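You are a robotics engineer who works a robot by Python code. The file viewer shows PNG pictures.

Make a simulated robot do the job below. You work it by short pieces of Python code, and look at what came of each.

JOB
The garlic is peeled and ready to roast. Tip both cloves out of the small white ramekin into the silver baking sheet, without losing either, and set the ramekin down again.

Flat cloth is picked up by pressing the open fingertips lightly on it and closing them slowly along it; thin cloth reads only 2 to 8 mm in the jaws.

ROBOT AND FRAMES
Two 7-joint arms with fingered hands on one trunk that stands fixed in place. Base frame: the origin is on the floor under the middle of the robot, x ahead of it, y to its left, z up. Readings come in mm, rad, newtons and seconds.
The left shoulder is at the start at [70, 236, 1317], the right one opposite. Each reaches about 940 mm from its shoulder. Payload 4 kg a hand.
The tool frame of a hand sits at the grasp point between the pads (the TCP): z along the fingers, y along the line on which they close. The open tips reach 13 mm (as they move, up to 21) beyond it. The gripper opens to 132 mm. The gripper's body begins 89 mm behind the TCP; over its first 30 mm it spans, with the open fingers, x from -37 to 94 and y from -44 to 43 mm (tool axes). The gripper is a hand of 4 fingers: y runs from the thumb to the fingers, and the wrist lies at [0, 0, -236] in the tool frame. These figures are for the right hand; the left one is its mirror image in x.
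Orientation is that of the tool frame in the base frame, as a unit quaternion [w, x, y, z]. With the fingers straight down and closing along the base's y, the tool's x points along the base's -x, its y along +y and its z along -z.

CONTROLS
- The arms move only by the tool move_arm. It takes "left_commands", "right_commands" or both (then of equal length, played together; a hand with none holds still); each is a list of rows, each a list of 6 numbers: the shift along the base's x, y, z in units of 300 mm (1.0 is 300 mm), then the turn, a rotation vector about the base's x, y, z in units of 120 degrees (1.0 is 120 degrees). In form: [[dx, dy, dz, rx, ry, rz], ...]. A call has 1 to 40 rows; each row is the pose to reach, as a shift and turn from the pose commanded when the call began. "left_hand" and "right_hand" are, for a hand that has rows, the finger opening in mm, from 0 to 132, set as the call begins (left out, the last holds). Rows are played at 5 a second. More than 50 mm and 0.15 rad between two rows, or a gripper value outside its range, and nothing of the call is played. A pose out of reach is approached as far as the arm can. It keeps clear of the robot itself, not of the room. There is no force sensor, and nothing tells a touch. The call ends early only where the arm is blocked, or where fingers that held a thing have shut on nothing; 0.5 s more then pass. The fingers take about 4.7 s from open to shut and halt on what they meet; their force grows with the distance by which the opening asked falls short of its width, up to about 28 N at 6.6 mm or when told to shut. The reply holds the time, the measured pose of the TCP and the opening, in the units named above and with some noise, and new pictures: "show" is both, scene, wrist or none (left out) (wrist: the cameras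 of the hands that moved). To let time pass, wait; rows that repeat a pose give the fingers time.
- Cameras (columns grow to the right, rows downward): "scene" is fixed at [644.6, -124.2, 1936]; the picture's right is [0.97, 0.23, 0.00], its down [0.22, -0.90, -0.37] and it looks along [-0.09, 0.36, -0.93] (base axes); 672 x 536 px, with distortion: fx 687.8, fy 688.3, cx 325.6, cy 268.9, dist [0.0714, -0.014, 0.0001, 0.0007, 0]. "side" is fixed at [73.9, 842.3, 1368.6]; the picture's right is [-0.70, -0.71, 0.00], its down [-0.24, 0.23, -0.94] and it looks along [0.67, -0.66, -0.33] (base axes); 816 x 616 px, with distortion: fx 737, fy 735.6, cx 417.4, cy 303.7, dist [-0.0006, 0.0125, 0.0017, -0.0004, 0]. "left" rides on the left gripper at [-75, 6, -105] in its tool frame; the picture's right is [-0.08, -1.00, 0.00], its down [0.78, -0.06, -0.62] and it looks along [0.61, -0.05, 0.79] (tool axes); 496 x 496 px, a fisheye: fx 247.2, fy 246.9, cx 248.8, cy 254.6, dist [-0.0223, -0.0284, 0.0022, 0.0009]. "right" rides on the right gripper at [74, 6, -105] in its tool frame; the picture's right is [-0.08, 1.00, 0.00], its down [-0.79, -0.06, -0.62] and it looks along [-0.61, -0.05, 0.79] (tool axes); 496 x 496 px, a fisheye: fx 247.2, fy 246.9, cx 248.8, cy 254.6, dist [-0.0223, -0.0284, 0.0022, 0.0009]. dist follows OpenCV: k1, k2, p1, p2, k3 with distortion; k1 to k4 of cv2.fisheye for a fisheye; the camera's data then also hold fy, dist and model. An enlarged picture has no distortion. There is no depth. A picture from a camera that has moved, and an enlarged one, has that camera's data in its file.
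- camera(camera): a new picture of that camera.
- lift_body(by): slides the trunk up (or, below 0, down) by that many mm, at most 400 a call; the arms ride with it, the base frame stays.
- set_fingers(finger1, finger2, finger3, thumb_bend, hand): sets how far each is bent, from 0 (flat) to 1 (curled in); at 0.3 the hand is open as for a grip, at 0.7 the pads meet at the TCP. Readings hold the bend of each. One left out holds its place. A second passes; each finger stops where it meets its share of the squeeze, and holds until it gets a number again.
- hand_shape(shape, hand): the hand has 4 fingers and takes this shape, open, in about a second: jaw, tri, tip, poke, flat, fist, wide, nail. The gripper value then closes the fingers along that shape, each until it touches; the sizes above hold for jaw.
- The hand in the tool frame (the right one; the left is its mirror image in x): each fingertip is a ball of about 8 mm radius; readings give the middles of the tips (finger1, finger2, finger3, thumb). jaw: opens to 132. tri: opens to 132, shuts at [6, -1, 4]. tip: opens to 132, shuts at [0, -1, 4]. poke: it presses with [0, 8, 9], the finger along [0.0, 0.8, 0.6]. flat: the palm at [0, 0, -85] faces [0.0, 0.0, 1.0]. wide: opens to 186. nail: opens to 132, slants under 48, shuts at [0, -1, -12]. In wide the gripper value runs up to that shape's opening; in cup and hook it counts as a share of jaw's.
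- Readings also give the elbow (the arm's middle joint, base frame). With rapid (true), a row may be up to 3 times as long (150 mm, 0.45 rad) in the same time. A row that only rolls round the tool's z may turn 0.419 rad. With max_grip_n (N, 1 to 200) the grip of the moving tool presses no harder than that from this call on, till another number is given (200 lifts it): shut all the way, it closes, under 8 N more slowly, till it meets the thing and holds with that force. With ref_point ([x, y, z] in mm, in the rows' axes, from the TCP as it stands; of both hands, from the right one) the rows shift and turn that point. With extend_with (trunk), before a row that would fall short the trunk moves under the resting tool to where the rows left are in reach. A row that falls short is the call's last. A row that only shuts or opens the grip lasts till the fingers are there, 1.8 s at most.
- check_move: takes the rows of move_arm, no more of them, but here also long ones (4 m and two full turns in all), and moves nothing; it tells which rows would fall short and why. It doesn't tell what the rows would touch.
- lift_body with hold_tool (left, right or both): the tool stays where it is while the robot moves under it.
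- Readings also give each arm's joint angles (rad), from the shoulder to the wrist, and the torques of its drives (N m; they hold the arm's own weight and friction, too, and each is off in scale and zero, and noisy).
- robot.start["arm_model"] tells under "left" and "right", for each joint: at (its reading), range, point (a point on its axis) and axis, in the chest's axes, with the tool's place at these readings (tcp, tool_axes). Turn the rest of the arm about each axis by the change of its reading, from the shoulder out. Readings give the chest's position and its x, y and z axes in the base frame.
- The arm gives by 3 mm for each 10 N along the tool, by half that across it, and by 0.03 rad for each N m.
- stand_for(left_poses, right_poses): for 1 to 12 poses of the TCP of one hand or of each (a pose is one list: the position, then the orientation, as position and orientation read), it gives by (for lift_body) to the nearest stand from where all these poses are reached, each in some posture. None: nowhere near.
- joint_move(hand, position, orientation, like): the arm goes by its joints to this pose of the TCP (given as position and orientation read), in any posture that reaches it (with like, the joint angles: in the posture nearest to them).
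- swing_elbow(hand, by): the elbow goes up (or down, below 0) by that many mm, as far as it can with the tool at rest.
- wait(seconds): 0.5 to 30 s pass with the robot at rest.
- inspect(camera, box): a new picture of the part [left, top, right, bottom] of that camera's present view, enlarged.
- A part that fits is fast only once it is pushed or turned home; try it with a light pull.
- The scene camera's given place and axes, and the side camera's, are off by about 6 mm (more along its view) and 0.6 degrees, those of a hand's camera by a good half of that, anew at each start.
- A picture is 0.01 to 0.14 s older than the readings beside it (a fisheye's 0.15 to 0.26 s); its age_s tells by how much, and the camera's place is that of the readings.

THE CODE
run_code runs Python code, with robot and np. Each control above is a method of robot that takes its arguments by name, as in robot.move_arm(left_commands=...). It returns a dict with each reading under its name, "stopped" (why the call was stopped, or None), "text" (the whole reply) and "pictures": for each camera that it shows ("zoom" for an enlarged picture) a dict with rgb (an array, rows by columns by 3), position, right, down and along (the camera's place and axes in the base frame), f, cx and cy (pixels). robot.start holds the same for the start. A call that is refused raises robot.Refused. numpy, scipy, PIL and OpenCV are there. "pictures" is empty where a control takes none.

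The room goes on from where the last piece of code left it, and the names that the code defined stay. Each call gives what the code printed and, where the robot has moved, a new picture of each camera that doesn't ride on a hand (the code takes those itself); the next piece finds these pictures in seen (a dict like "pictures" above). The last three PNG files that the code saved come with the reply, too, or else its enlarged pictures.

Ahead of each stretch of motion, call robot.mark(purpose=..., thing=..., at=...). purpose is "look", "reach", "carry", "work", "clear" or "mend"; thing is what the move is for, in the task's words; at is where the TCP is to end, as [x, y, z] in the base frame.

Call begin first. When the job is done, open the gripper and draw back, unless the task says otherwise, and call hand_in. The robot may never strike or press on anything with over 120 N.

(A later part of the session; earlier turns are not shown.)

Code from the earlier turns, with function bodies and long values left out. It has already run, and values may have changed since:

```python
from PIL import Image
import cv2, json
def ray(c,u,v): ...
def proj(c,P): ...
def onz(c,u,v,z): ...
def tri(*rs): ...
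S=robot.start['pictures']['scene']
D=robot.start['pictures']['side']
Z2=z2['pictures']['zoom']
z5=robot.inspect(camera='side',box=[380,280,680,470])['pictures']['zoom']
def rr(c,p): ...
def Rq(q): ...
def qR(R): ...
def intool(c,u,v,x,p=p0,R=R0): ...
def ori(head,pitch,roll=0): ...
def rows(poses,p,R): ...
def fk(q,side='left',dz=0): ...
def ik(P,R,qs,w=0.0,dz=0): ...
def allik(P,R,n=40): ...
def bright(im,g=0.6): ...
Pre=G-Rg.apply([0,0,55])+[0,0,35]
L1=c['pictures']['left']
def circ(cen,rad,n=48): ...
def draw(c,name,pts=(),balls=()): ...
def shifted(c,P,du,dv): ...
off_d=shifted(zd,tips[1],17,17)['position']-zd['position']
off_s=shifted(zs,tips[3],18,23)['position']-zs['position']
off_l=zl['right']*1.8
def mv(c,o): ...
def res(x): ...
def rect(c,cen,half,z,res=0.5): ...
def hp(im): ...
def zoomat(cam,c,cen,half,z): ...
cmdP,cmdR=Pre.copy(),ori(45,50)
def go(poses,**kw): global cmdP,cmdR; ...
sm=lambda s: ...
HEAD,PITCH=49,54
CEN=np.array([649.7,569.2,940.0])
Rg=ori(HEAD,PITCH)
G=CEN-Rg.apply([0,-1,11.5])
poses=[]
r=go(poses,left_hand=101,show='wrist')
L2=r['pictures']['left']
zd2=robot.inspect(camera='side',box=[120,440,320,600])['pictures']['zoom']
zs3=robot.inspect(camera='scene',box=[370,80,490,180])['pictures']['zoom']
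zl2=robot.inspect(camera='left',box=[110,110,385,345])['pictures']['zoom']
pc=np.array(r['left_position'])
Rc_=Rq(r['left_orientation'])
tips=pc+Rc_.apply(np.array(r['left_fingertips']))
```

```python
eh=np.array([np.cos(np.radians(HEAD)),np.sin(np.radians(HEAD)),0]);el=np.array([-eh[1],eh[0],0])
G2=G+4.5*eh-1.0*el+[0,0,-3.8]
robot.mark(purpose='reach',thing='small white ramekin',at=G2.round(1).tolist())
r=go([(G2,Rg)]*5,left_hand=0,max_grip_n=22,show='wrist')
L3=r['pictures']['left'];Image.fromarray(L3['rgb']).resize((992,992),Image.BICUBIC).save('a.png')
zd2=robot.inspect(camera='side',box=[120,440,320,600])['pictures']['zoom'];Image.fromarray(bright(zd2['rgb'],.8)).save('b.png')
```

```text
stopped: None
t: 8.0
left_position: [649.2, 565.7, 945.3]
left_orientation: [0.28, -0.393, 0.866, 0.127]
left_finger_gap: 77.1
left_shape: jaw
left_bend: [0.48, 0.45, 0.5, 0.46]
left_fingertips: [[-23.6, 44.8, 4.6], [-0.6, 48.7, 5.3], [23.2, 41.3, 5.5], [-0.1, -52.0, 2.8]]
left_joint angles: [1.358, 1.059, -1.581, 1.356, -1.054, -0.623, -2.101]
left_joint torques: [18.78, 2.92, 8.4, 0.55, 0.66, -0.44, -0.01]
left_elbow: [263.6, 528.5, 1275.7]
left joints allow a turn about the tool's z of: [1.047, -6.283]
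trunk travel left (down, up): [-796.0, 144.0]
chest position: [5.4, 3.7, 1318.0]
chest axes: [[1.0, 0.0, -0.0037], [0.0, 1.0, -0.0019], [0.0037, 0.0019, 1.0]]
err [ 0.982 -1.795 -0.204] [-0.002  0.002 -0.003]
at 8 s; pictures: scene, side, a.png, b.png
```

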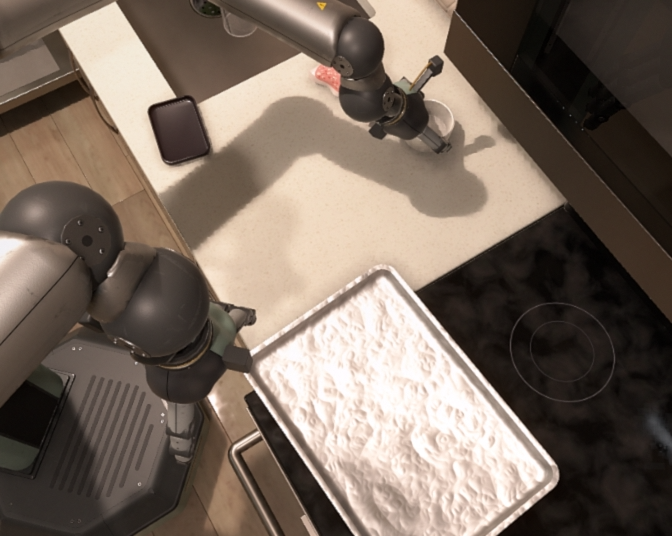

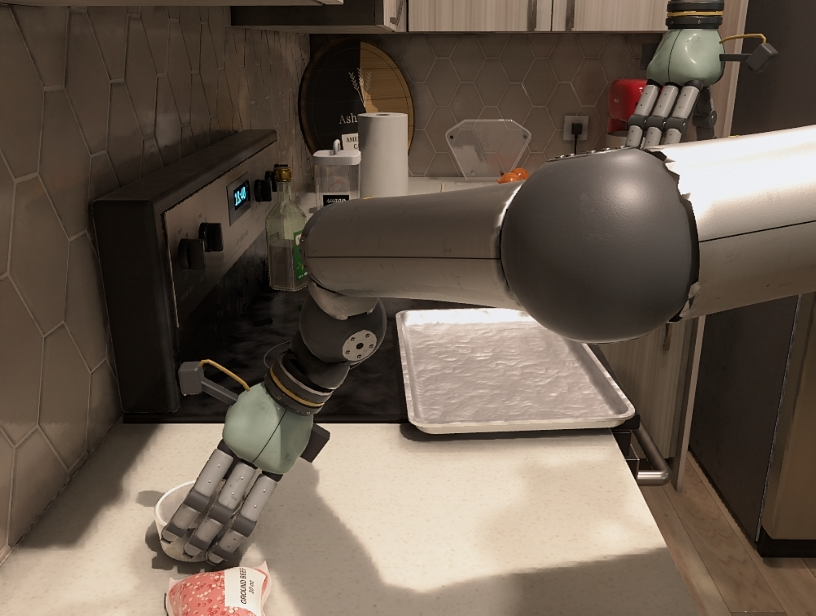

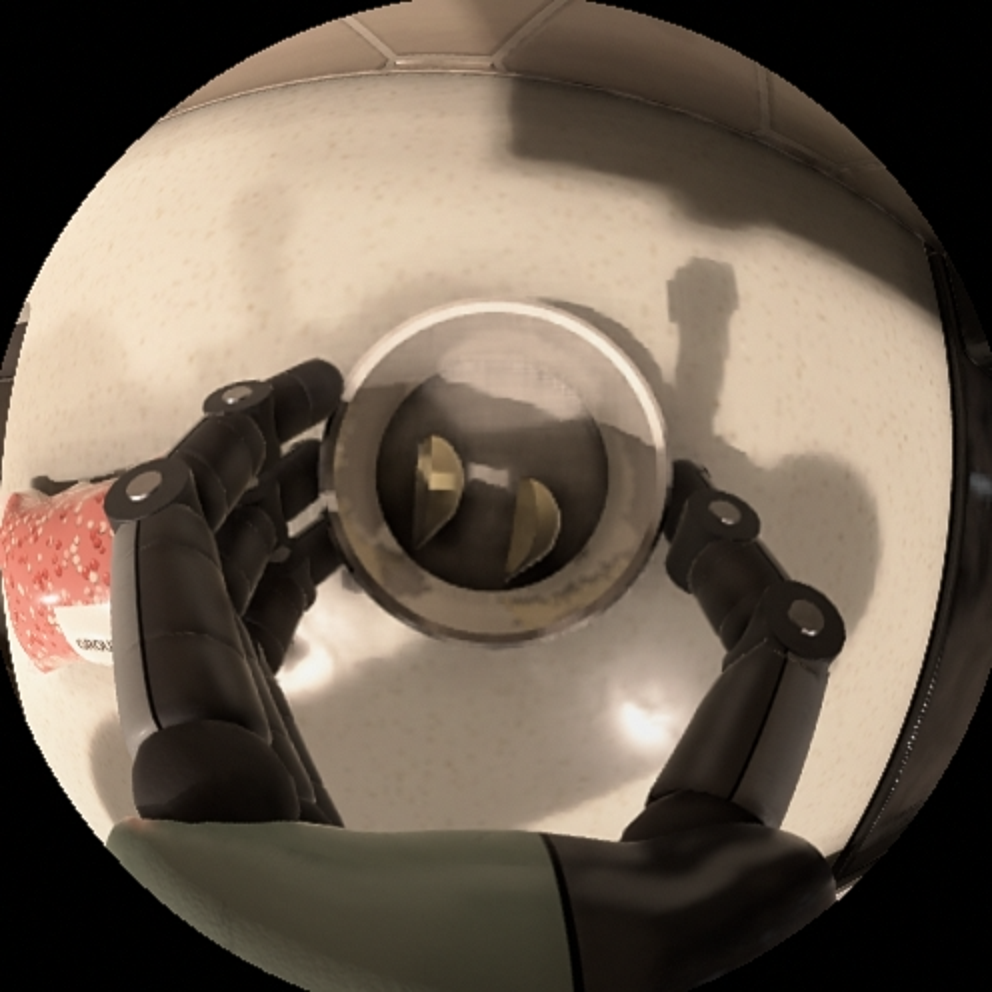

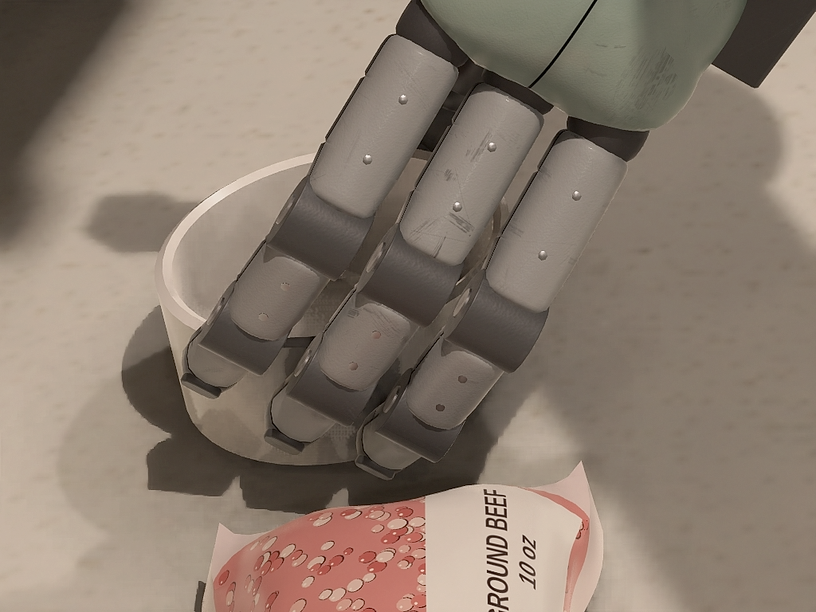

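```python
Pg_meas=np.array(r['left_position']);Rg_meas=Rq(r['left_orientation'])
up_t=Rg_meas.inv().apply([0,0,1]);rim_t=Rg_meas.inv().apply(np.array([651.5,567.3,956])-Pg_meas);print(up_t,rim_t)
cs=np.array([onz(mv(z5,off_d),u,v,942) for u,v in((78,441),(42,130),(705,419),(482,119))]);print(cs,cs.mean(0))
def lip_off(R):
    a=R.apply(up_t);d=np.array([0,0,-1.])+a*a[2];n=np.linalg.norm(d)
    return R.apply(rim_t)+(43*d/n if n>1e-3 else 0),np.degrees(np.arccos(a[2])),a
bulk=[([-86,7,-119],22),([0,0,-236],50),([0,0,-160],42),([0,-62,-48],13),([0,-66,-15],11),([0,-52,4],11),([-23,45,5],11),([-23,62,-48],13),([0,-30,-95],22)]
def lowest(R): return [round(R.apply(p)[2]-rad) for p,rad in bulk]
H2=-15
for pitch,roll in((54,0),(52,30),(45,60),(36,90),(26,115),(16,135),(8,150),(2,160),(-3,165),(-10,170)):
    R=ori(H2,pitch,roll);o,th,a=lip_off(R);print(pitch,roll,round(th),o.round(),a.round(2),lowest(R))
def carry(Pa,Pb,ha,hb,n=20,top=1045):
    out=[]
    for s in np.linspace(0,1,n+1)[1:]:
        a=sm((s-0.08)/0.92)
        z=Pa[2]+(top-Pa[2])*sm(s/0.4)+(Pb[2]-top)*sm((s-0.6)/0.4)
        out.append((np.r_[Pa[:2]+(Pb-Pa)[:2]*a,z],ori(ha+(hb-ha)*a,PITCH)))
    return out
Over=np.array([690,75,1025.])
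cp=carry(G2,Over,HEAD,H2)
print(max(np.linalg.norm(cp[i+1][0]-cp[i][0]) for i in range(len(cp)-1)))
pp=[(Over,ori(H2,p,ro)) for p,ro in((52,30),(45,60),(36,90),(26,115),(16,135),(8,150),(2,160),(-3,165))]+[(Over+[0,0,30],ori(H2,-12,172))]
print(robot.check_move(left_commands=rows(cp+pp,cmdP,cmdR))['text'])
q=np.array(r['left_joint angles'])
for P,R in (cp[1::2]+pp):
    q,e=ik(P,R,q,0.03);pts=fk(q)[2];print(q.round(2),round(e,3),pts[3].round(),pts[4].round(),pts[5].round())
```

```text
[-0.585 -0.    -0.811] [-8.468 -0.679 -7.083]
[[ 640.38   302.23   942.   ]
 [ 943.373   40.922  942.   ]
 [ 457.225   88.022  942.   ]
 [ 761.506 -172.349  942.   ]] [700.621  64.706 942.   ]
54 0 0 [-40.   8.  11.] [-0.  0.  1.] [125, 141, 87, 26, 1, -14, -2, 39, 55]
52 30 18 [-23. -39.  -3.] [-0.17 -0.26  0.95] [120, 136, 84, 6, -19, -30, 11, 56, 44]
45 60 39 [-30. -28. -19.] [-0.49 -0.39  0.78] [97, 117, 71, -17, -41, -46, 21, 67, 27]
36 90 62 [-26. -16. -34.] [-0.79 -0.4   0.48] [54, 89, 52, -35, -56, -55, 22, 65, 10]
26 115 82 [-15.  -7. -43.] [-0.95 -0.3   0.13] [3, 53, 28, -42, -58, -55, 15, 50, -5]
16 135 100 [ -2.  -2. -47.] [-0.97 -0.17 -0.17] [-43, 15, 2, -42, -52, -47, 3, 27, -16]
8 150 113 [  8.  -0. -46.] [-0.92 -0.06 -0.39] [-76, -17, -20, -37, -42, -37, -9, 5, -24]
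2 160 121 [ 15.  -1. -45.] [-0.85  0.02 -0.52] [-96, -42, -36, -33, -33, -29, -17, -12, -29]
-3 165 127 [ 19.  -2. -43.] [-0.79  0.06 -0.61] [-109, -62, -50, -32, -29, -24, -21, -22, -35]
-10 170 135 [ 25.  -3. -40.] [-0.7   0.08 -0.71] [-125, -91, -70, -32, -25, -19, -25, -33, -44]
40.21073701636176
left hand would fall short: row 22, 23, 24, 25, 26 (row 22: the arm would meet the other arm; short by 0.0 mm and 0.454 rad; another posture of the arm reaches the last pose; with extend_with the robot looks for a place from which the rows are in reach)
left fingertips at the last pose, as now bent (base frame): [[686.0, 27.0, 1040.0], [681.0, 27.0, 1063.0], [679.0, 38.0, 1084.0], [708.0, 124.0, 1049.0]]
[ 1.38  1.06 -1.57  1.36 -1.08 -0.62 -2.1 ] 0.0 [ 264.  524. 1280.] [ 536.  473. 1227.] [ 557.  462. 1152.]
[ 1.43  1.07 -1.55  1.44 -1.18 -0.62 -2.08] 0.0 [ 263.  526. 1292.] [ 534.  456. 1262.] [ 554.  445. 1186.]
[ 1.49  1.06 -1.52  1.55 -1.27 -0.61 -2.05] 0.0 [ 268.  523. 1303.] [ 530.  420. 1296.] [ 547.  408. 1221.]
[ 1.51  1.01 -1.51  1.65 -1.31 -0.6  -2.05] 0.0 [ 281.  514. 1307.] [ 525.  373. 1312.] [ 541.  358. 1236.]
[ 1.51  0.93 -1.5   1.72 -1.3  -0.6  -2.08] 0.0 [ 302.  497. 1306.] [ 523.  321. 1311.] [ 537.  303. 1236.]
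[ 1.51  0.83 -1.5   1.75 -1.28 -0.59 -2.14] 0.0 [ 328.  471. 1304.] [ 524.  269. 1311.] [ 537.  247. 1236.]
[ 1.5   0.72 -1.51  1.73 -1.23 -0.57 -2.23] 0.0 [ 352.  441. 1300.] [ 528.  221. 1306.] [ 541.  196. 1233.]
[ 1.49  0.62 -1.52  1.68 -1.16 -0.55 -2.34] 0.0 [ 371.  412. 1296.] [ 535.  182. 1298.] [ 547.  152. 1226.]
[ 1.48  0.54 -1.53  1.63 -1.11 -0.53 -2.42] 0.0 [ 383.  389. 1291.] [ 542.  155. 1290.] [ 553.  122. 1219.]
[ 1.48  0.51 -1.53  1.61 -1.09 -0.52 -2.46] 0.0 [ 387.  380. 1290.] [ 544.  145. 1286.] [ 556.  111. 1216.]
[ 1.55  0.53 -1.65  1.65 -1.   -0.51 -2.94] 0.0 [ 387.  384. 1307.] [ 535.  146. 1281.] [ 549.  113. 1211.]
[ 2.08  0.23 -2.54  1.79 -0.38 -0.41 -3.  ] 0.002 [ 382.  298. 1462.] [ 502.  137. 1263.] [ 528.  118. 1192.]
[ 2.1  -0.04 -2.57  1.88 -0.64 -0.71 -3.  ] 0.633 [ 383.  206. 1470.] [ 447.   58. 1239.] [ 469.   65. 1164.]
[ 1.97 -0.15 -2.57  1.93 -1.03 -1.07 -3.  ] 0.85 [ 396.  167. 1424.] [ 402.   30. 1178.] [ 420.   68. 1112.]
[ 1.75 -0.1  -2.57  1.85 -1.47 -1.42 -3.  ] 0.756 [ 414.  183. 1354.] [ 394.   37. 1113.] [ 407.   98. 1066.]
[ 1.79 -0.14 -2.57  1.84 -1.47 -1.41 -3.  ] 1.01 [ 410.  171. 1365.] [ 397.   27. 1124.] [ 414.   88. 1077.]
[ 1.86 -0.19 -2.57  1.87 -1.47 -1.33 -3.  ] 1.438 [ 402.  153. 1388.] [ 390.   15. 1142.] [ 413.   76. 1098.]
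[ 1.93 -0.25 -2.57  1.91 -1.47 -1.23 -3.  ] 1.699 [ 391.  132. 1411.] [ 379.    4. 1160.] [ 408.   64. 1119.]
[ 2.15 -0.4  -2.57  2.05 -1.47 -1.02 -3.  ] 1.974 [ 347.   84. 1468.] [ 344.   -8. 1202.] [ 388.   50. 1173.]
at 8 s; pictures: scene, side
```

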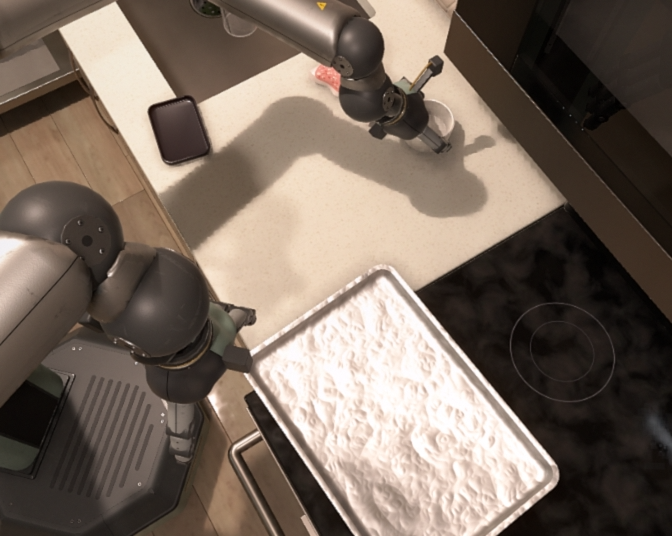

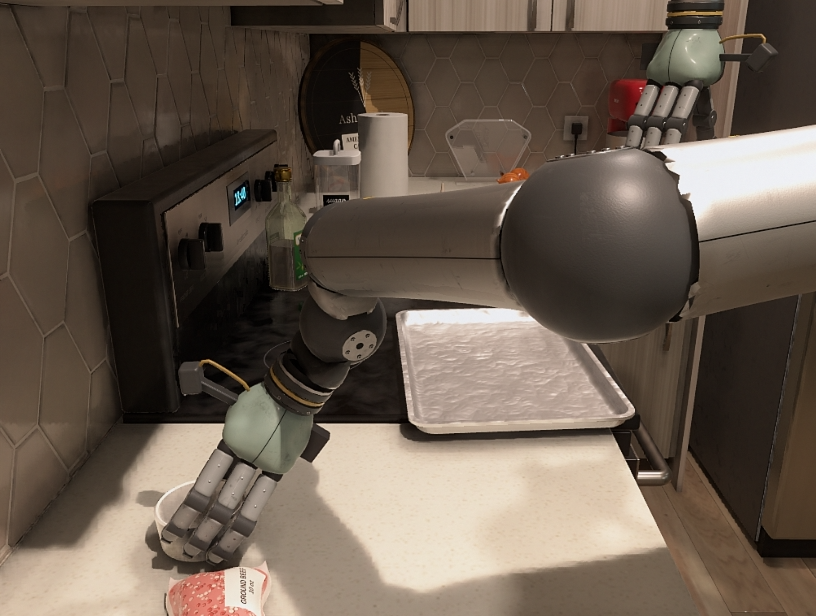

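```python
def segd(p,a,b):
    t=np.clip((p-a)@(b-a)/((b-a)@(b-a)),0,1);return np.linalg.norm(p-a-t*(b-a))
RH=[np.array([487+x,7+y,z],float) for x in(-33,33) for y,z in((85,1228),(80,1260),(65,1300),(40,1340))]+[np.array([555,7,1330.]),np.array([390,13,1340.])]
def clear(q):
    pts=fk(q)[2];return round(min(min(segd(p,pts[3],pts[4]),segd(p,pts[4],pts[5]),segd(p,pts[5],pts[6])) for p in RH)-50)
for H2,Over in((-30,np.array([712,85,1025.])),(-40,np.array([712,75,1025.]))):
    cp=carry(G2,Over,HEAD,H2)
    pp=[(Over,ori(H2,p,-ro)) for p,ro in((54,30),(50,60),(43,90),(33,115),(22,135),(12,148),(3,155),(-3,160))]+[(Over+[0,0,30],ori(H2,-12,-165))]
    print(robot.check_move(left_commands=rows(cp+pp,cmdP,cmdR))['text'])
    q=np.array(r['left_joint angles'])
    for P,R in (cp[1::2]+pp):
        q,e=ik(P,R,q,0.03);pts=fk(q)[2];o,th,a=lip_off(R);print(q.round(2),round(e,3),pts[3].round(),pts[4].round(),clear(q),round(th),o.round(),min(lowest(R)))
```

```text
every row is in reach
left fingertips at the last pose, as now bent (base frame): [[704.0, 47.0, 1023.0], [695.0, 40.0, 1044.0], [691.0, 43.0, 1067.0], [737.0, 128.0, 1069.0]]
[ 1.38  1.06 -1.57  1.36 -1.08 -0.62 -2.1 ] 0.0 [ 264.  524. 1280.] [ 536.  473. 1227.] 328 0 [-25. -32.  11.] -14
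[ 1.43  1.08 -1.55  1.44 -1.17 -0.61 -2.1 ] 0.0 [ 261.  527. 1292.] [ 533.  458. 1261.] 308 0 [-27. -30.  11.] -14
[ 1.49  1.07 -1.52  1.55 -1.24 -0.6  -2.11] 0.0 [ 264.  526. 1303.] [ 527.  426. 1295.] 272 0 [-30. -26.  11.] -14
[ 1.51  1.04 -1.51  1.64 -1.25 -0.57 -2.17] 0.0 [ 273.  520. 1307.] [ 522.  386. 1310.] 229 0 [-35. -20.  11.] -14
[ 1.51  0.98 -1.5   1.71 -1.2  -0.54 -2.28] 0.0 [ 290.  507. 1305.] [ 521.  344. 1309.] 182 0 [-38. -12.  11.] -14
[ 1.5   0.89 -1.51  1.72 -1.14 -0.5  -2.41] 0.0 [ 313.  486. 1303.] [ 526.  302. 1307.] 135 0 [-40.  -4.  11.] -14
[ 1.5   0.79 -1.51  1.68 -1.07 -0.44 -2.56] 0.0 [ 337.  460. 1300.] [ 538.  262. 1301.] 94 0 [-40.   5.  11.] -14
[ 1.49  0.69 -1.52  1.61 -1.01 -0.38 -2.7 ] 0.0 [ 358.  432. 1295.] [ 552.  228. 1293.] 64 0 [-39.  12.  11.] -14
[ 1.48  0.61 -1.54  1.54 -0.96 -0.32 -2.81] 0.0 [ 372.  409. 1292.] [ 564.  203. 1284.] 49 0 [-37.  16.  11.] -14
[ 1.48  0.58 -1.54  1.51 -0.95 -0.3  -2.85] 0.0 [ 378.  400. 1290.] [ 569.  193. 1281.] 46 0 [-36.  18.  11.] -14
[ 1.41  0.58 -1.43  1.5  -1.   -0.34 -2.37] 0.0 [ 376.  399. 1272.] [ 571.  196. 1280.] 46 17 [16. 41. -3.] -17
[ 1.3   0.61 -1.31  1.56 -0.96 -0.43 -1.93] 0.0 [ 364.  411. 1244.] [ 560.  210. 1264.] 44 36 [  3.  41. -17.] -32
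[ 1.15  0.67 -1.19  1.64 -0.83 -0.52 -1.54] 0.0 [ 341.  428. 1208.] [ 539.  229. 1234.] 49 56 [ -6.  33. -30.] -47
[ 0.96  0.73 -1.1   1.73 -0.54 -0.55 -1.32] 0.0 [ 307.  446. 1169.] [ 508.  249. 1184.] 70 76 [ -7.  20. -40.] -56
[ 0.77  0.74 -1.04  1.76 -0.21 -0.49 -1.24] 0.0 [ 273.  451. 1132.] [ 478.  258. 1125.] 104 95 [ -2.   7. -45.] -57
[ 0.63  0.72 -1.    1.73  0.04 -0.34 -1.2 ] 0.0 [ 248.  445. 1102.] [ 457.  257. 1074.] 136 108 [  4.  -2. -46.] -72
[ 0.54  0.67 -0.98  1.67  0.21 -0.17 -1.19] 0.0 [ 234.  431. 1079.] [ 445.  250. 1032.] 164 119 [ 10.  -8. -45.] -97
[ 0.49  0.62 -0.96  1.61  0.29 -0.04 -1.16] 0.0 [ 227.  418. 1064.] [ 441.  244. 1007.] 181 126 [ 14. -11. -43.] -111
[ 0.46  0.58 -0.92  1.57  0.38  0.11 -1.11] 0.0 [ 224.  404. 1053.] [442. 235. 996.] 179 136 [ 20. -16. -39.] -130
every row is in reach
left fingertips at the last pose, as now bent (base frame): [[697.0, 39.0, 1023.0], [687.0, 34.0, 1044.0], [684.0, 38.0, 1067.0], [744.0, 113.0, 1069.0]]
[ 1.38  1.06 -1.57  1.36 -1.08 -0.62 -2.1 ] 0.0 [ 264.  524. 1280.] [ 536.  473. 1227.] 328 0 [-25. -32.  11.] -14
[ 1.43  1.08 -1.55  1.44 -1.16 -0.61 -2.11] 0.0 [ 260.  528. 1292.] [ 532.  458. 1261.] 308 0 [-27. -30.  11.] -14
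[ 1.49  1.08 -1.52  1.56 -1.22 -0.59 -2.14] 0.0 [ 261.  528. 1303.] [ 524.  428. 1295.] 274 0 [-31. -26.  11.] -14
[ 1.51  1.06 -1.51  1.66 -1.21 -0.55 -2.23] 0.0 [ 268.  523. 1307.] [ 517.  391. 1309.] 232 0 [-36. -19.  11.] -14
[ 1.5   1.   -1.51  1.72 -1.15 -0.51 -2.37] 0.0 [ 284.  512. 1305.] [ 516.  352. 1307.] 187 0 [-39. -10.  11.] -14
[ 1.5   0.92 -1.51  1.72 -1.08 -0.44 -2.54] 0.0 [ 306.  493. 1302.] [ 523.  313. 1305.] 144 0 [-40.   1.  11.] -14
[ 1.49  0.81 -1.51  1.67 -1.01 -0.36 -2.71] 0.0 [ 332.  466. 1299.] [ 539.  274. 1299.] 105 0 [-39.  10.  11.] -14
[ 1.49  0.7  -1.53  1.59 -0.96 -0.27 -2.87] 0.0 [ 356.  436. 1295.] [ 558.  239. 1291.] 77 0 [-36.  18.  11.] -14
[ 1.49  0.61 -1.54  1.5  -0.92 -0.19 -2.99] 0.0 [ 372.  410. 1293.] [ 573.  213. 1283.] 65 0 [-34.  22.  11.] -14
[ 1.53  0.58 -1.62  1.47 -0.87 -0.14 -3.  ] 0.0 [ 379.  399. 1302.] [ 578.  201. 1280.] 62 0 [-32.  24.  11.] -14
[ 1.46  0.58 -1.5   1.46 -0.93 -0.18 -2.53] 0.0 [ 377.  399. 1284.] [ 581.  204. 1279.] 63 17 [23. 38. -3.] -17
[ 1.35  0.62 -1.38  1.5  -0.91 -0.25 -2.08] 0.0 [ 366.  412. 1257.] [ 571.  219. 1265.] 63 36 [ 10.  40. -17.] -32
[ 1.2   0.68 -1.25  1.58 -0.79 -0.32 -1.67] 0.0 [ 344.  430. 1221.] [ 552.  241. 1235.] 69 56 [ -0.  33. -30.] -47
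[ 1.01  0.74 -1.13  1.66 -0.57 -0.33 -1.41] 0.0 [ 312.  448. 1182.] [ 525.  264. 1189.] 89 76 [ -4.  21. -40.] -56
[ 0.82  0.75 -1.04  1.68 -0.32 -0.26 -1.25] 0.0 [ 280.  454. 1144.] [ 499.  277. 1134.] 120 95 [ -1.   7. -45.] -57
[ 0.67  0.73 -0.98  1.65 -0.12 -0.13 -1.17] 0.0 [ 257.  448. 1113.] [ 481.  280. 1085.] 149 108 [  4.  -2. -46.] -72
[ 0.58  0.68 -0.94  1.59  0.03  0.03 -1.15] 0.0 [ 242.  435. 1089.] [ 470.  276. 1043.] 174 119 [  9.  -9. -45.] -97
[ 0.53  0.64 -0.91  1.53  0.1   0.15 -1.11] 0.0 [ 235.  422. 1073.] [ 466.  270. 1017.] 191 126 [ 12. -14. -43.] -111
[ 0.49  0.58 -0.86  1.5   0.18  0.28 -1.06] 0.0 [ 231.  408. 1060.] [ 466.  262. 1005.] 189 136 [ 17. -19. -39.] -130
at 8 s; pictures: scene, side
```

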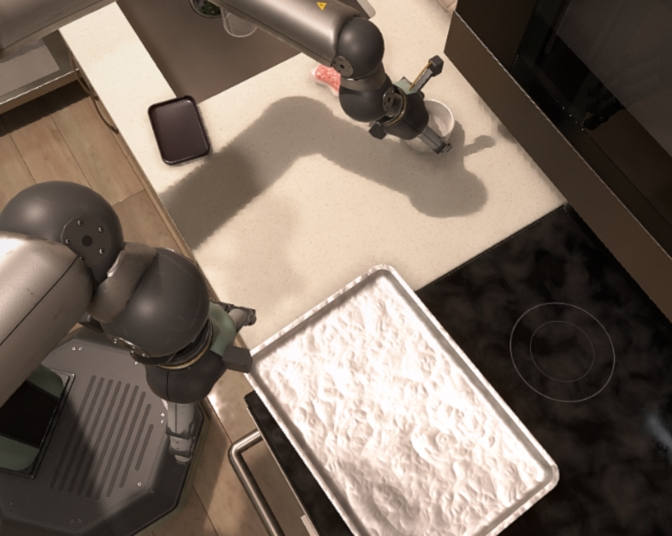

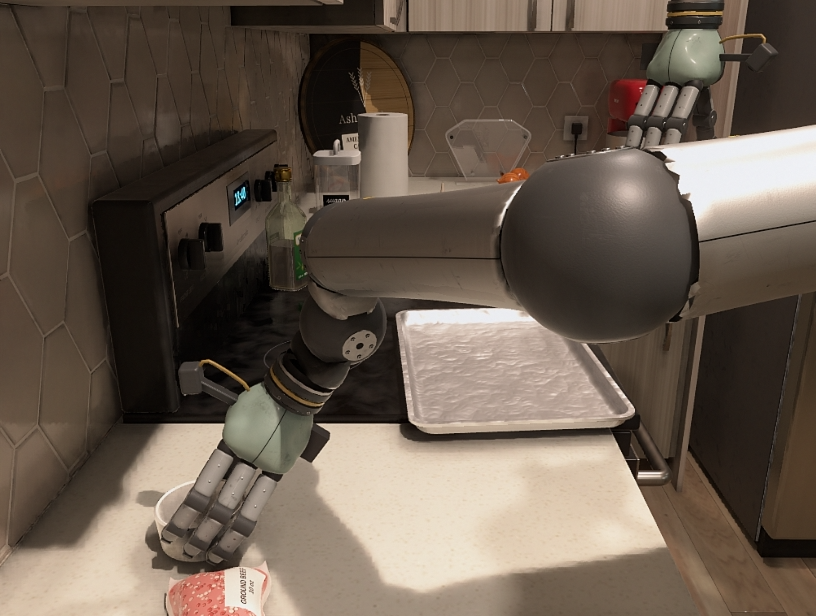

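```python
H2=-29;Over=np.array([712,85,1015.])
cp=carry(G2,Over,HEAD,H2,n=22,top=1030)
print(robot.check_move(left_commands=rows(cp,cmdP,cmdR))['text'])
robot.mark(purpose='carry',thing='small white ramekin',at=Over.tolist())
r=go(cp,show='wrist')
L4=r['pictures']['left'];Image.fromarray(L4['rgb']).resize((992,992),Image.BICUBIC).save('a.png')
zd3=robot.inspect(camera='side',box=[380,220,680,450])['pictures']['zoom'];Image.fromarray(bright(zd3['rgb'],.8)).save('b.png')
```

```text
every row is in reach
left fingertips at the last pose, as now bent (base frame): [[753.0, 114.0, 1024.0], [738.0, 126.0, 1011.0], [719.0, 129.0, 997.0], [688.0, 39.0, 1013.0]]
stopped: None
t: 12.7
left_position: [712.7, 86.3, 1014.6]
left_orientation: [0.297, 0.235, 0.922, -0.077]
left_finger_gap: 74.1
left_shape: jaw
left_bend: [0.48, 0.47, 0.5, 0.47]
left_fingertips: [[-23.0, 43.7, 5.5], [-0.2, 47.6, 5.1], [23.4, 41.1, 5.3], [0.5, -47.9, 3.4]]
left_joint angles: [1.464, 0.576, -1.553, 1.524, -0.932, -0.328, -2.826]
left_joint torques: [23.05, -0.33, 9.54, 0.53, 1.5, -0.31, 0.05]
left_elbow: [374.7, 400.7, 1289.2]
left joints allow a turn about the tool's z of: [0.698, -6.283]
trunk travel left (down, up): [-796.0, 144.0]
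chest position: [6.6, 1.1, 1321.6]
chest axes: [[1.0, 0.0, -0.0042], [0.0, 1.0, -0.0007], [0.0042, 0.0007, 1.0]]
err [ 0.7  1.3 -0.4] [0.    0.005 0.006]
at 13 s; pictures: scene, side, a.png, b.png
```

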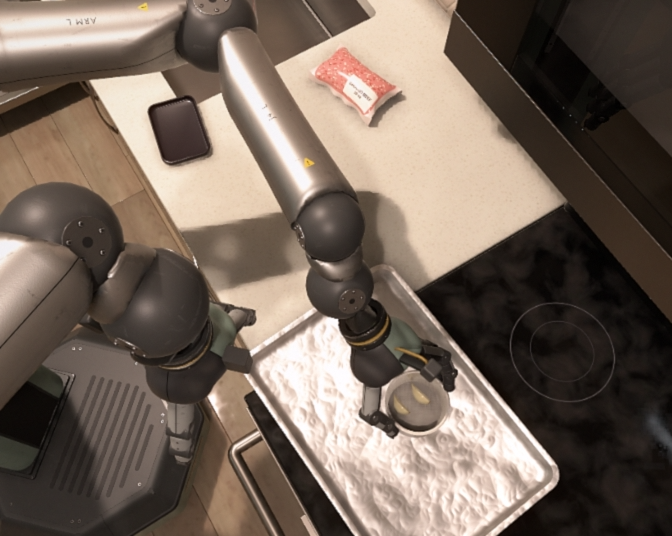

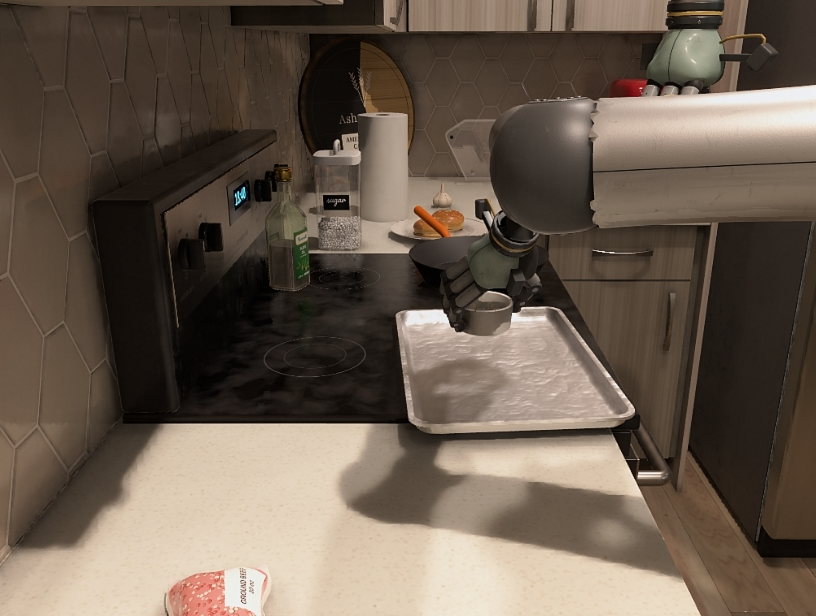

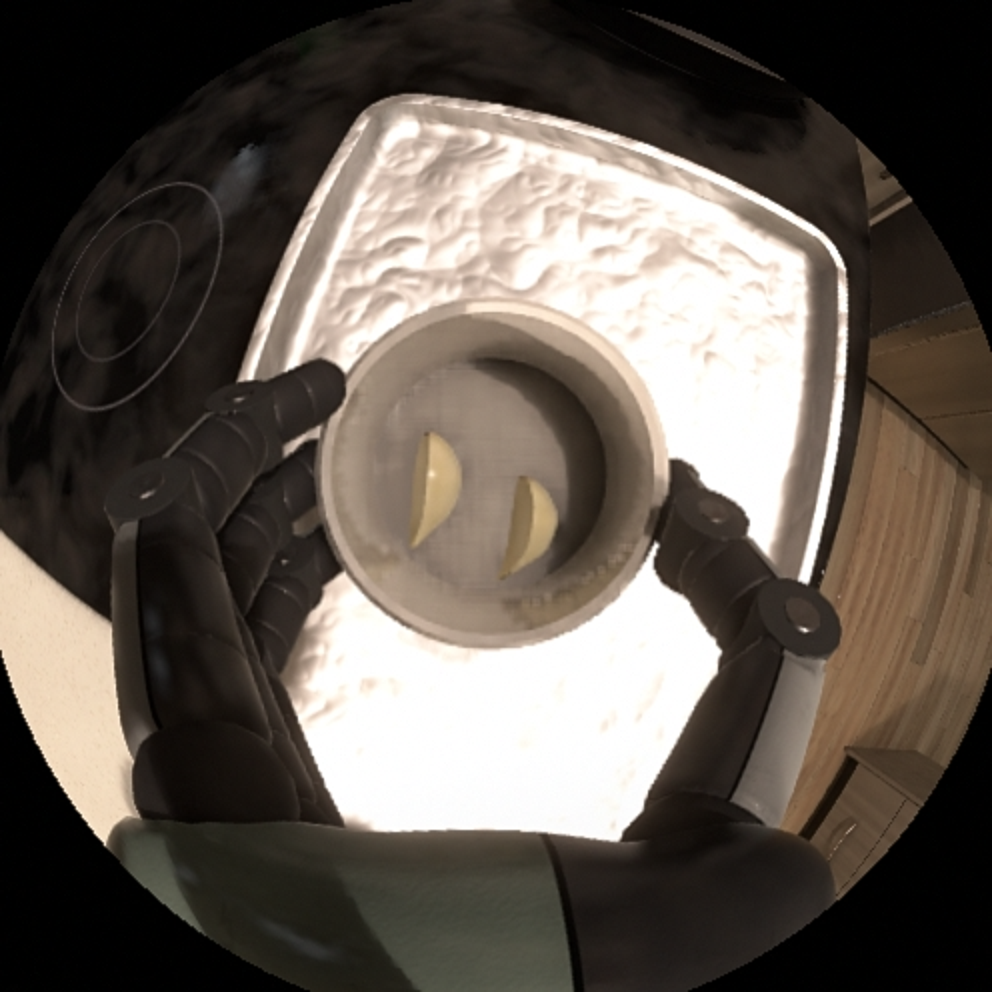

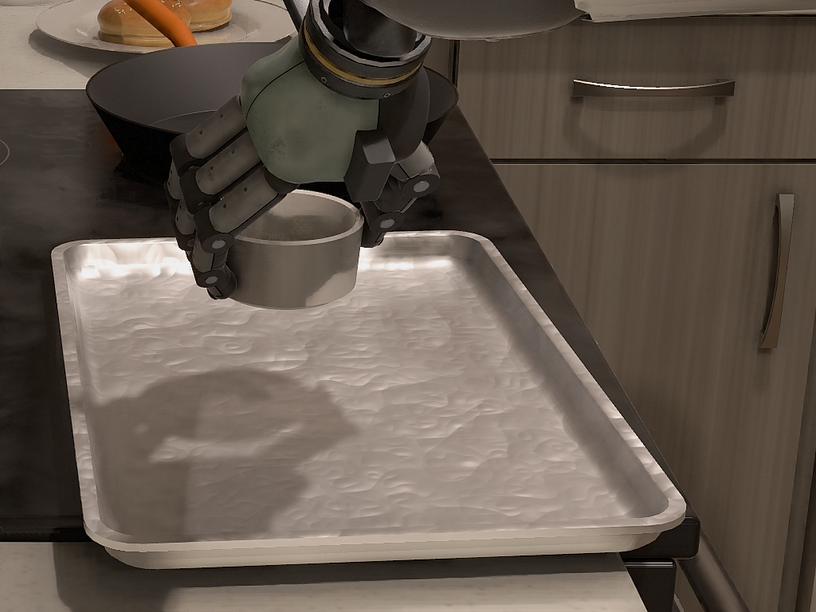

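```python
L4c=mv(L4,L4['right']*1.8)
print('far-left corner',tri(ray(L4c,382/2,99/2),ray(mv(zd3,off_d),58,245)),'far-right',tri(ray(L4c,838/2,246/2),ray(mv(zd3,off_d),478,235)))
print('burner centre',tri(ray(L4c,132/2,290/2),ray(mv(D,off_d),315,355)),tri(ray(L4c,132/2,290/2),ray(mv(S,off_s),562,351)))
from scipy.interpolate import PchipInterpolator as Pch
# s, heading, pitch, roll, x,y,z
key=np.array([[0,-29,54,0,712,85,1015],[.2,-31,53,-35,712,74,1008],[.4,-34,47,-75,710,64,1002],[.6,-36,35,-110,708,60,1004],[.8,-36,19,-138,706,60,1012],[1,-36,2,-155,704,62,1040]],float)
kf=Pch(key[:,0],key[:,1:])
def pose(s): k=kf(s);return k[3:],ori(*k[:3])
bulk=[([-86,7,-119],22),([0,0,-236],50),([0,0,-160],42),([-23,62,-48],13),([-23,62,-12],11),([-23,45,5],11),([23,62,-48],13),([23,58,-12],11),([-23,35,-90],15)]
SC=np.array([700.6,64.7]);ul=np.array([0.757,-0.653]);us=np.array([0.653,0.757])
for s in np.linspace(0,1,11):
    P,R=pose(s);o,th,a=lip_off(R);l=P+o;cam=P+R.apply(bulk[0][0])
    print(round(s,1),round(th),'lip',round((l[:2]-SC)@ul),round((l[:2]-SC)@us),round(l[2]),'cam',round((cam[:2]-SC)@ul),round((cam[:2]-SC)@us),(P[2]+np.array(lowest(R))).round())
```

```text
far-left corner (array([932.414,  45.517, 943.634]), [0.8, 0.8]) far-right (array([ 758.985, -168.917,  941.287]), [1.9, 1.9])
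burner centre (array([918.303, 229.387, 921.67 ]), [3.1, 3.1]) (array([923.304, 235.336, 911.42 ]), [1.9, 1.9])
0.0 0 lip -44 12 1026 cam -6 30 [1140. 1156. 1102. 1054. 1027. 1013. 1027. 1000. 1086.]
0.1 10 lip -14 61 1015 cam -13 49 [1132. 1151. 1098. 1039. 1012. 1001. 1013.  987. 1076.]
0.2 21 lip -15 55 1003 cam -25 66 [1121. 1146. 1094. 1023.  997.  989. 1001.  975. 1064.]
0.3 33 lip -17 45 990 cam -46 77 [1102. 1137. 1086. 1004.  979.  974.  988.  964. 1049.]
0.4 46 lip -17 34 978 cam -72 82 [1078. 1125. 1077.  987.  963.  962.  979.  958. 1034.]
0.5 59 lip -15 24 971 cam -96 79 [1051. 1110. 1067.  975.  953.  954.  977.  958. 1021.]
0.6 72 lip -10 15 965 cam -116 70 [1021. 1089. 1054.  964.  946.  949.  977.  962. 1007.]
0.7 86 lip -4 8 963 cam -128 56 [ 991. 1065. 1038.  959.  945.  949.  983.  971.  996.]
0.8 98 lip 4 3 966 cam -132 41 [ 964. 1039. 1022.  959.  950.  955.  992.  984.  988.]
0.9 110 lip 11 1 977 cam -128 29 [ 948. 1017. 1011.  967.  963.  968. 1005. 1003.  987.]
1.0 120 lip 18 -1 996 cam -119 20 [ 941.  998. 1004.  982.  982.  989. 1023. 1026.  993.]
at 13 s; pictures: none, as the robot has not moved
```

```python
v=np.r_[0.35,0.7,np.ones(15),0.9,0.8,0.7,0.6,0.55,0.5,0.5,0.45,0.4,0.3,0.2]
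ss=np.linspace(0,1,201);Rs=[pose(s)[1] for s in ss]
arc=np.r_[0,np.cumsum([(Rs[i+1]*Rs[i].inv()).magnitude() for i in range(200)])]
sv=np.interp(np.cumsum(v)/v.sum()*arc[-1],arc,ss);print(arc[-1]/v.sum())
pp=[pose(s) for s in sv]
ck=robot.check_move(left_commands=rows(pp,cmdP,cmdR))['text'];print(ck)
assert ck.startswith('every')
robot.mark(purpose='work',thing='garlic cloves from the ramekin into the silver baking sheet',at=pp[-1][0].round(1).tolist())
r=go(pp,show='wrist')
L5=robot.camera(camera='left')['pictures']['left'];Image.fromarray(L5['rgb']).resize((992,992),Image.BICUBIC).save('a.png')
zd3=robot.inspect(camera='side',box=[380,220,680,450])['pictures']['zoom'];Image.fromarray(bright(zd3['rgb'],.8)).save('b.png')
zs4=robot.inspect(camera='scene',box=[240,255,570,535])['pictures']['zoom'];Image.fromarray(zs4['rgb']).save('c.png')
```

```text
0.13036912988885485
every row is in reach
left fingertips at the last pose, as now bent (base frame): [[689.0, 35.0, 1000.0], [682.0, 25.0, 1020.0], [681.0, 21.0, 1043.0], [733.0, 94.0, 1060.0]]
stopped: None
t: 18.8
left_position: [705.2, 59.9, 1041.7]
left_orientation: [0.067, 0.621, -0.365, 0.69]
left_finger_gap: 73.3
left_shape: jaw
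left_bend: [0.48, 0.46, 0.5, 0.48]
left_fingertips: [[-23.0, 43.7, 5.5], [-0.2, 47.6, 5.1], [23.4, 41.1, 5.3], [-0.4, -48.3, 2.7]]
left_joint angles: [0.527, 0.651, -0.913, 1.682, 0.091, -0.103, -1.206]
left_joint torques: [17.26, 3.32, 8.07, 7.19, 1.73, 0.82, 0.11]
left_elbow: [234.6, 425.2, 1080.1]
left joints allow a turn about the tool's z of: [2.094, -4.887]
trunk travel left (down, up): [-801.0, 139.0]
chest position: [4.9, 0.8, 1321.7]
chest axes: [[1.0, 0.0, -0.0036], [0.0, 1.0, -0.0009], [0.0036, 0.0009, 1.0]]
err [ 1.2 -2.1  1.7] [0.001 0.004 0.   ]
at 19 s; pictures: scene, side, a.png, b.png, c.png
```

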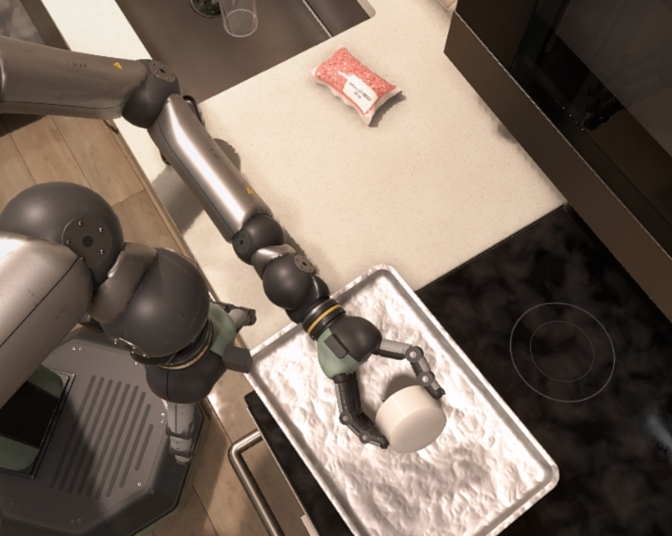

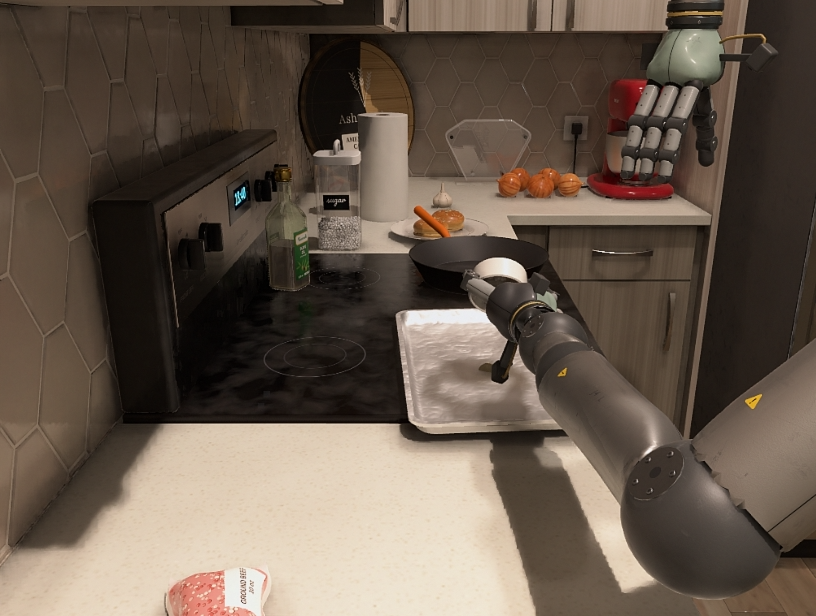

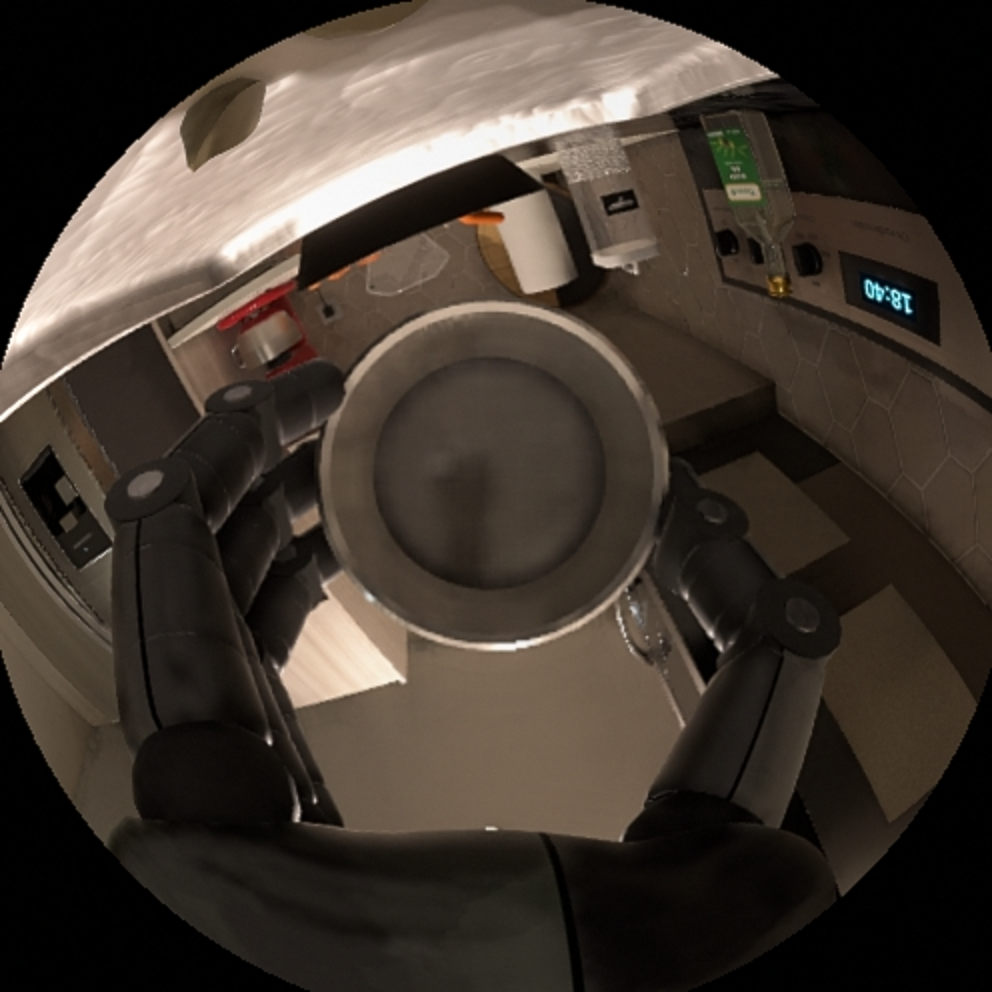

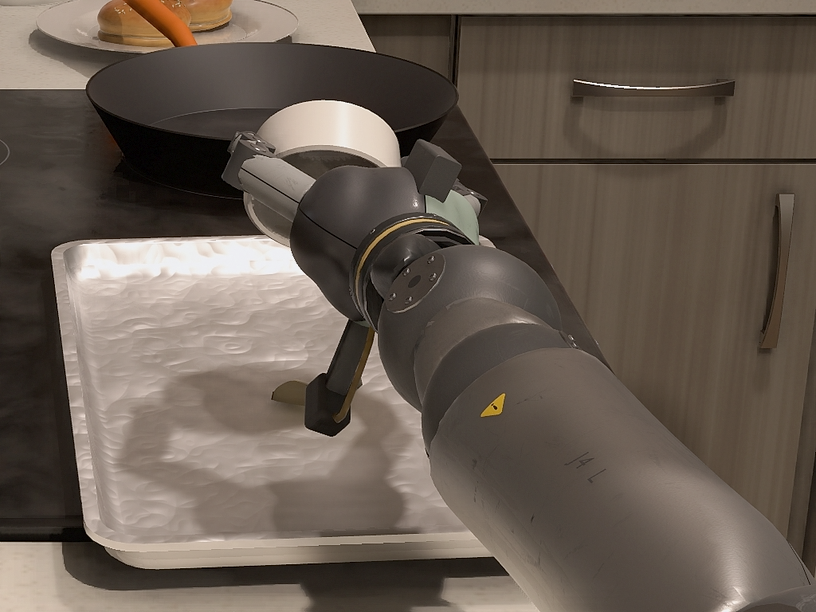

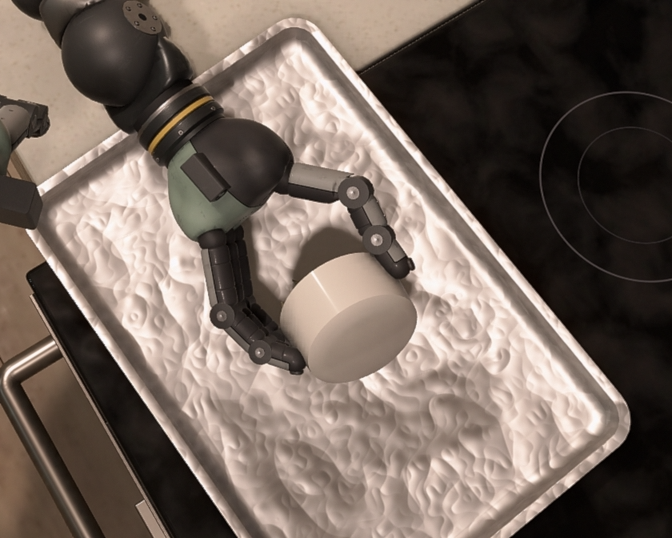

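```python
Pa=cmdP.copy();Pb=G2-2*el+[0,0,-0.5]
def back(n=36):
    out=[]
    for s in np.linspace(0,1,n+1)[1:]:
        a=sm((s-0.08)/0.77)
        u=np.clip((s-0.52)/0.48,0,1);dn=1-(1-sm(u))**1.3
        z=Pa[2]+12*sm(s/0.2)+(Pb[2]-Pa[2]-12)*dn
        out.append((np.r_[Pa[:2]+(Pb-Pa)[:2]*a,z],ori(-36+(HEAD+36)*a,2+(PITCH-2)*sm(s/0.65),-155*(1-sm(s/0.8)))))
    return out
bp=back();allp=[(cmdP,cmdR)]+bp
print(max(np.linalg.norm(allp[i+1][0]-allp[i][0]) for i in range(len(bp))),max((allp[i+1][1]*allp[i][1].inv()).magnitude() for i in range(len(bp))))
print(robot.check_move(left_commands=rows(bp,cmdP,cmdR))['text'])
q=np.array(r['left_joint angles'])
for P,R in bp[1::2]:
    q,e=ik(P,R,q,0.03);pts=fk(q)[2];o,th,a=lip_off(R);print(P.round(),q.round(2),round(e,3),pts[3].round(),clear(q),round(th),round(P[2]+min(lowest(R))))
```

```text
27.420090331973107 0.13349088053752484
every row is in reach
left fingertips at the last pose, as now bent (base frame): [[631.0, 611.0, 954.0], [616.0, 599.0, 941.0], [609.0, 581.0, 927.0], [687.0, 536.0, 943.0]]
[ 704.   62. 1042.] [ 0.54  0.66 -0.92  1.69  0.07 -0.12 -1.22] 0.0 [ 237.  430. 1080.] 145 118 947
[ 704.   64. 1047.] [ 0.58  0.69 -0.94  1.73  0.03 -0.2  -1.28] 0.0 [ 242.  438. 1091.] 133 114 962
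[ 702.   80. 1051.] [ 0.63  0.75 -0.96  1.79 -0.02 -0.32 -1.37] 0.0 [ 245.  453. 1107.] 120 106 984
[ 699.  107. 1052.] [ 0.68  0.81 -0.98  1.86 -0.08 -0.47 -1.46] 0.0 [ 246.  470. 1127.] 111 96 983
[ 695.  145. 1052.] [ 0.74  0.88 -0.99  1.92 -0.21 -0.62 -1.54] 0.0 [ 246.  487. 1151.] 108 84 984
[ 690.  190. 1052.] [ 0.82  0.94 -0.99  1.95 -0.43 -0.75 -1.56] 0.0 [ 248.  501. 1176.] 112 71 991
[ 685.  240. 1052.] [ 0.92  0.97 -0.99  1.94 -0.73 -0.82 -1.53] 0.0 [ 255.  508. 1199.] 124 57 998
[ 679.  294. 1052.] [ 1.02  0.98 -0.99  1.89 -1.02 -0.82 -1.52] 0.0 [ 263.  510. 1220.] 144 43 1002
[ 673.  348. 1052.] [ 1.11  0.99 -1.01  1.81 -1.23 -0.78 -1.59] 0.0 [ 268.  512. 1237.] 172 31 1010
[ 667.  401. 1050.] [ 1.16  1.01 -1.03  1.71 -1.34 -0.74 -1.71] 0.0 [ 269.  515. 1249.] 206 21 1016
[ 662.  451. 1039.] [ 1.18  1.02 -1.06  1.61 -1.36 -0.73 -1.88] 0.0 [ 265.  518. 1255.] 240 13 1012
[ 657.  494. 1022.] [ 1.18  1.04 -1.09  1.53 -1.33 -0.73 -2.03] 0.0 [ 260.  522. 1255.] 270 7 1001
[ 654.  529. 1002.] [ 1.17  1.05 -1.13  1.45 -1.27 -0.75 -2.14] 0.0 [ 256.  524. 1253.] 296 2 985
[651. 554. 982.] [ 1.15  1.05 -1.15  1.38 -1.21 -0.75 -2.21] 0.0 [ 256.  524. 1249.] 316 0 967
[650. 565. 965.] [ 1.13  1.05 -1.17  1.34 -1.16 -0.75 -2.23] 0.0 [ 256.  522. 1244.] 328 0 950
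[650. 566. 953.] [ 1.11  1.04 -1.18  1.33 -1.12 -0.75 -2.24] 0.0 [ 255.  521. 1240.] 331 0 938
[650. 566. 946.] [ 1.1   1.04 -1.18  1.32 -1.1  -0.75 -2.25] 0.0 [ 255.  521. 1238.] 332 0 931
[650. 566. 945.] [ 1.1   1.04 -1.18  1.32 -1.1  -0.75 -2.25] 0.0 [ 255.  521. 1237.] 332 0 930
at 19 s; pictures: scene, side
```

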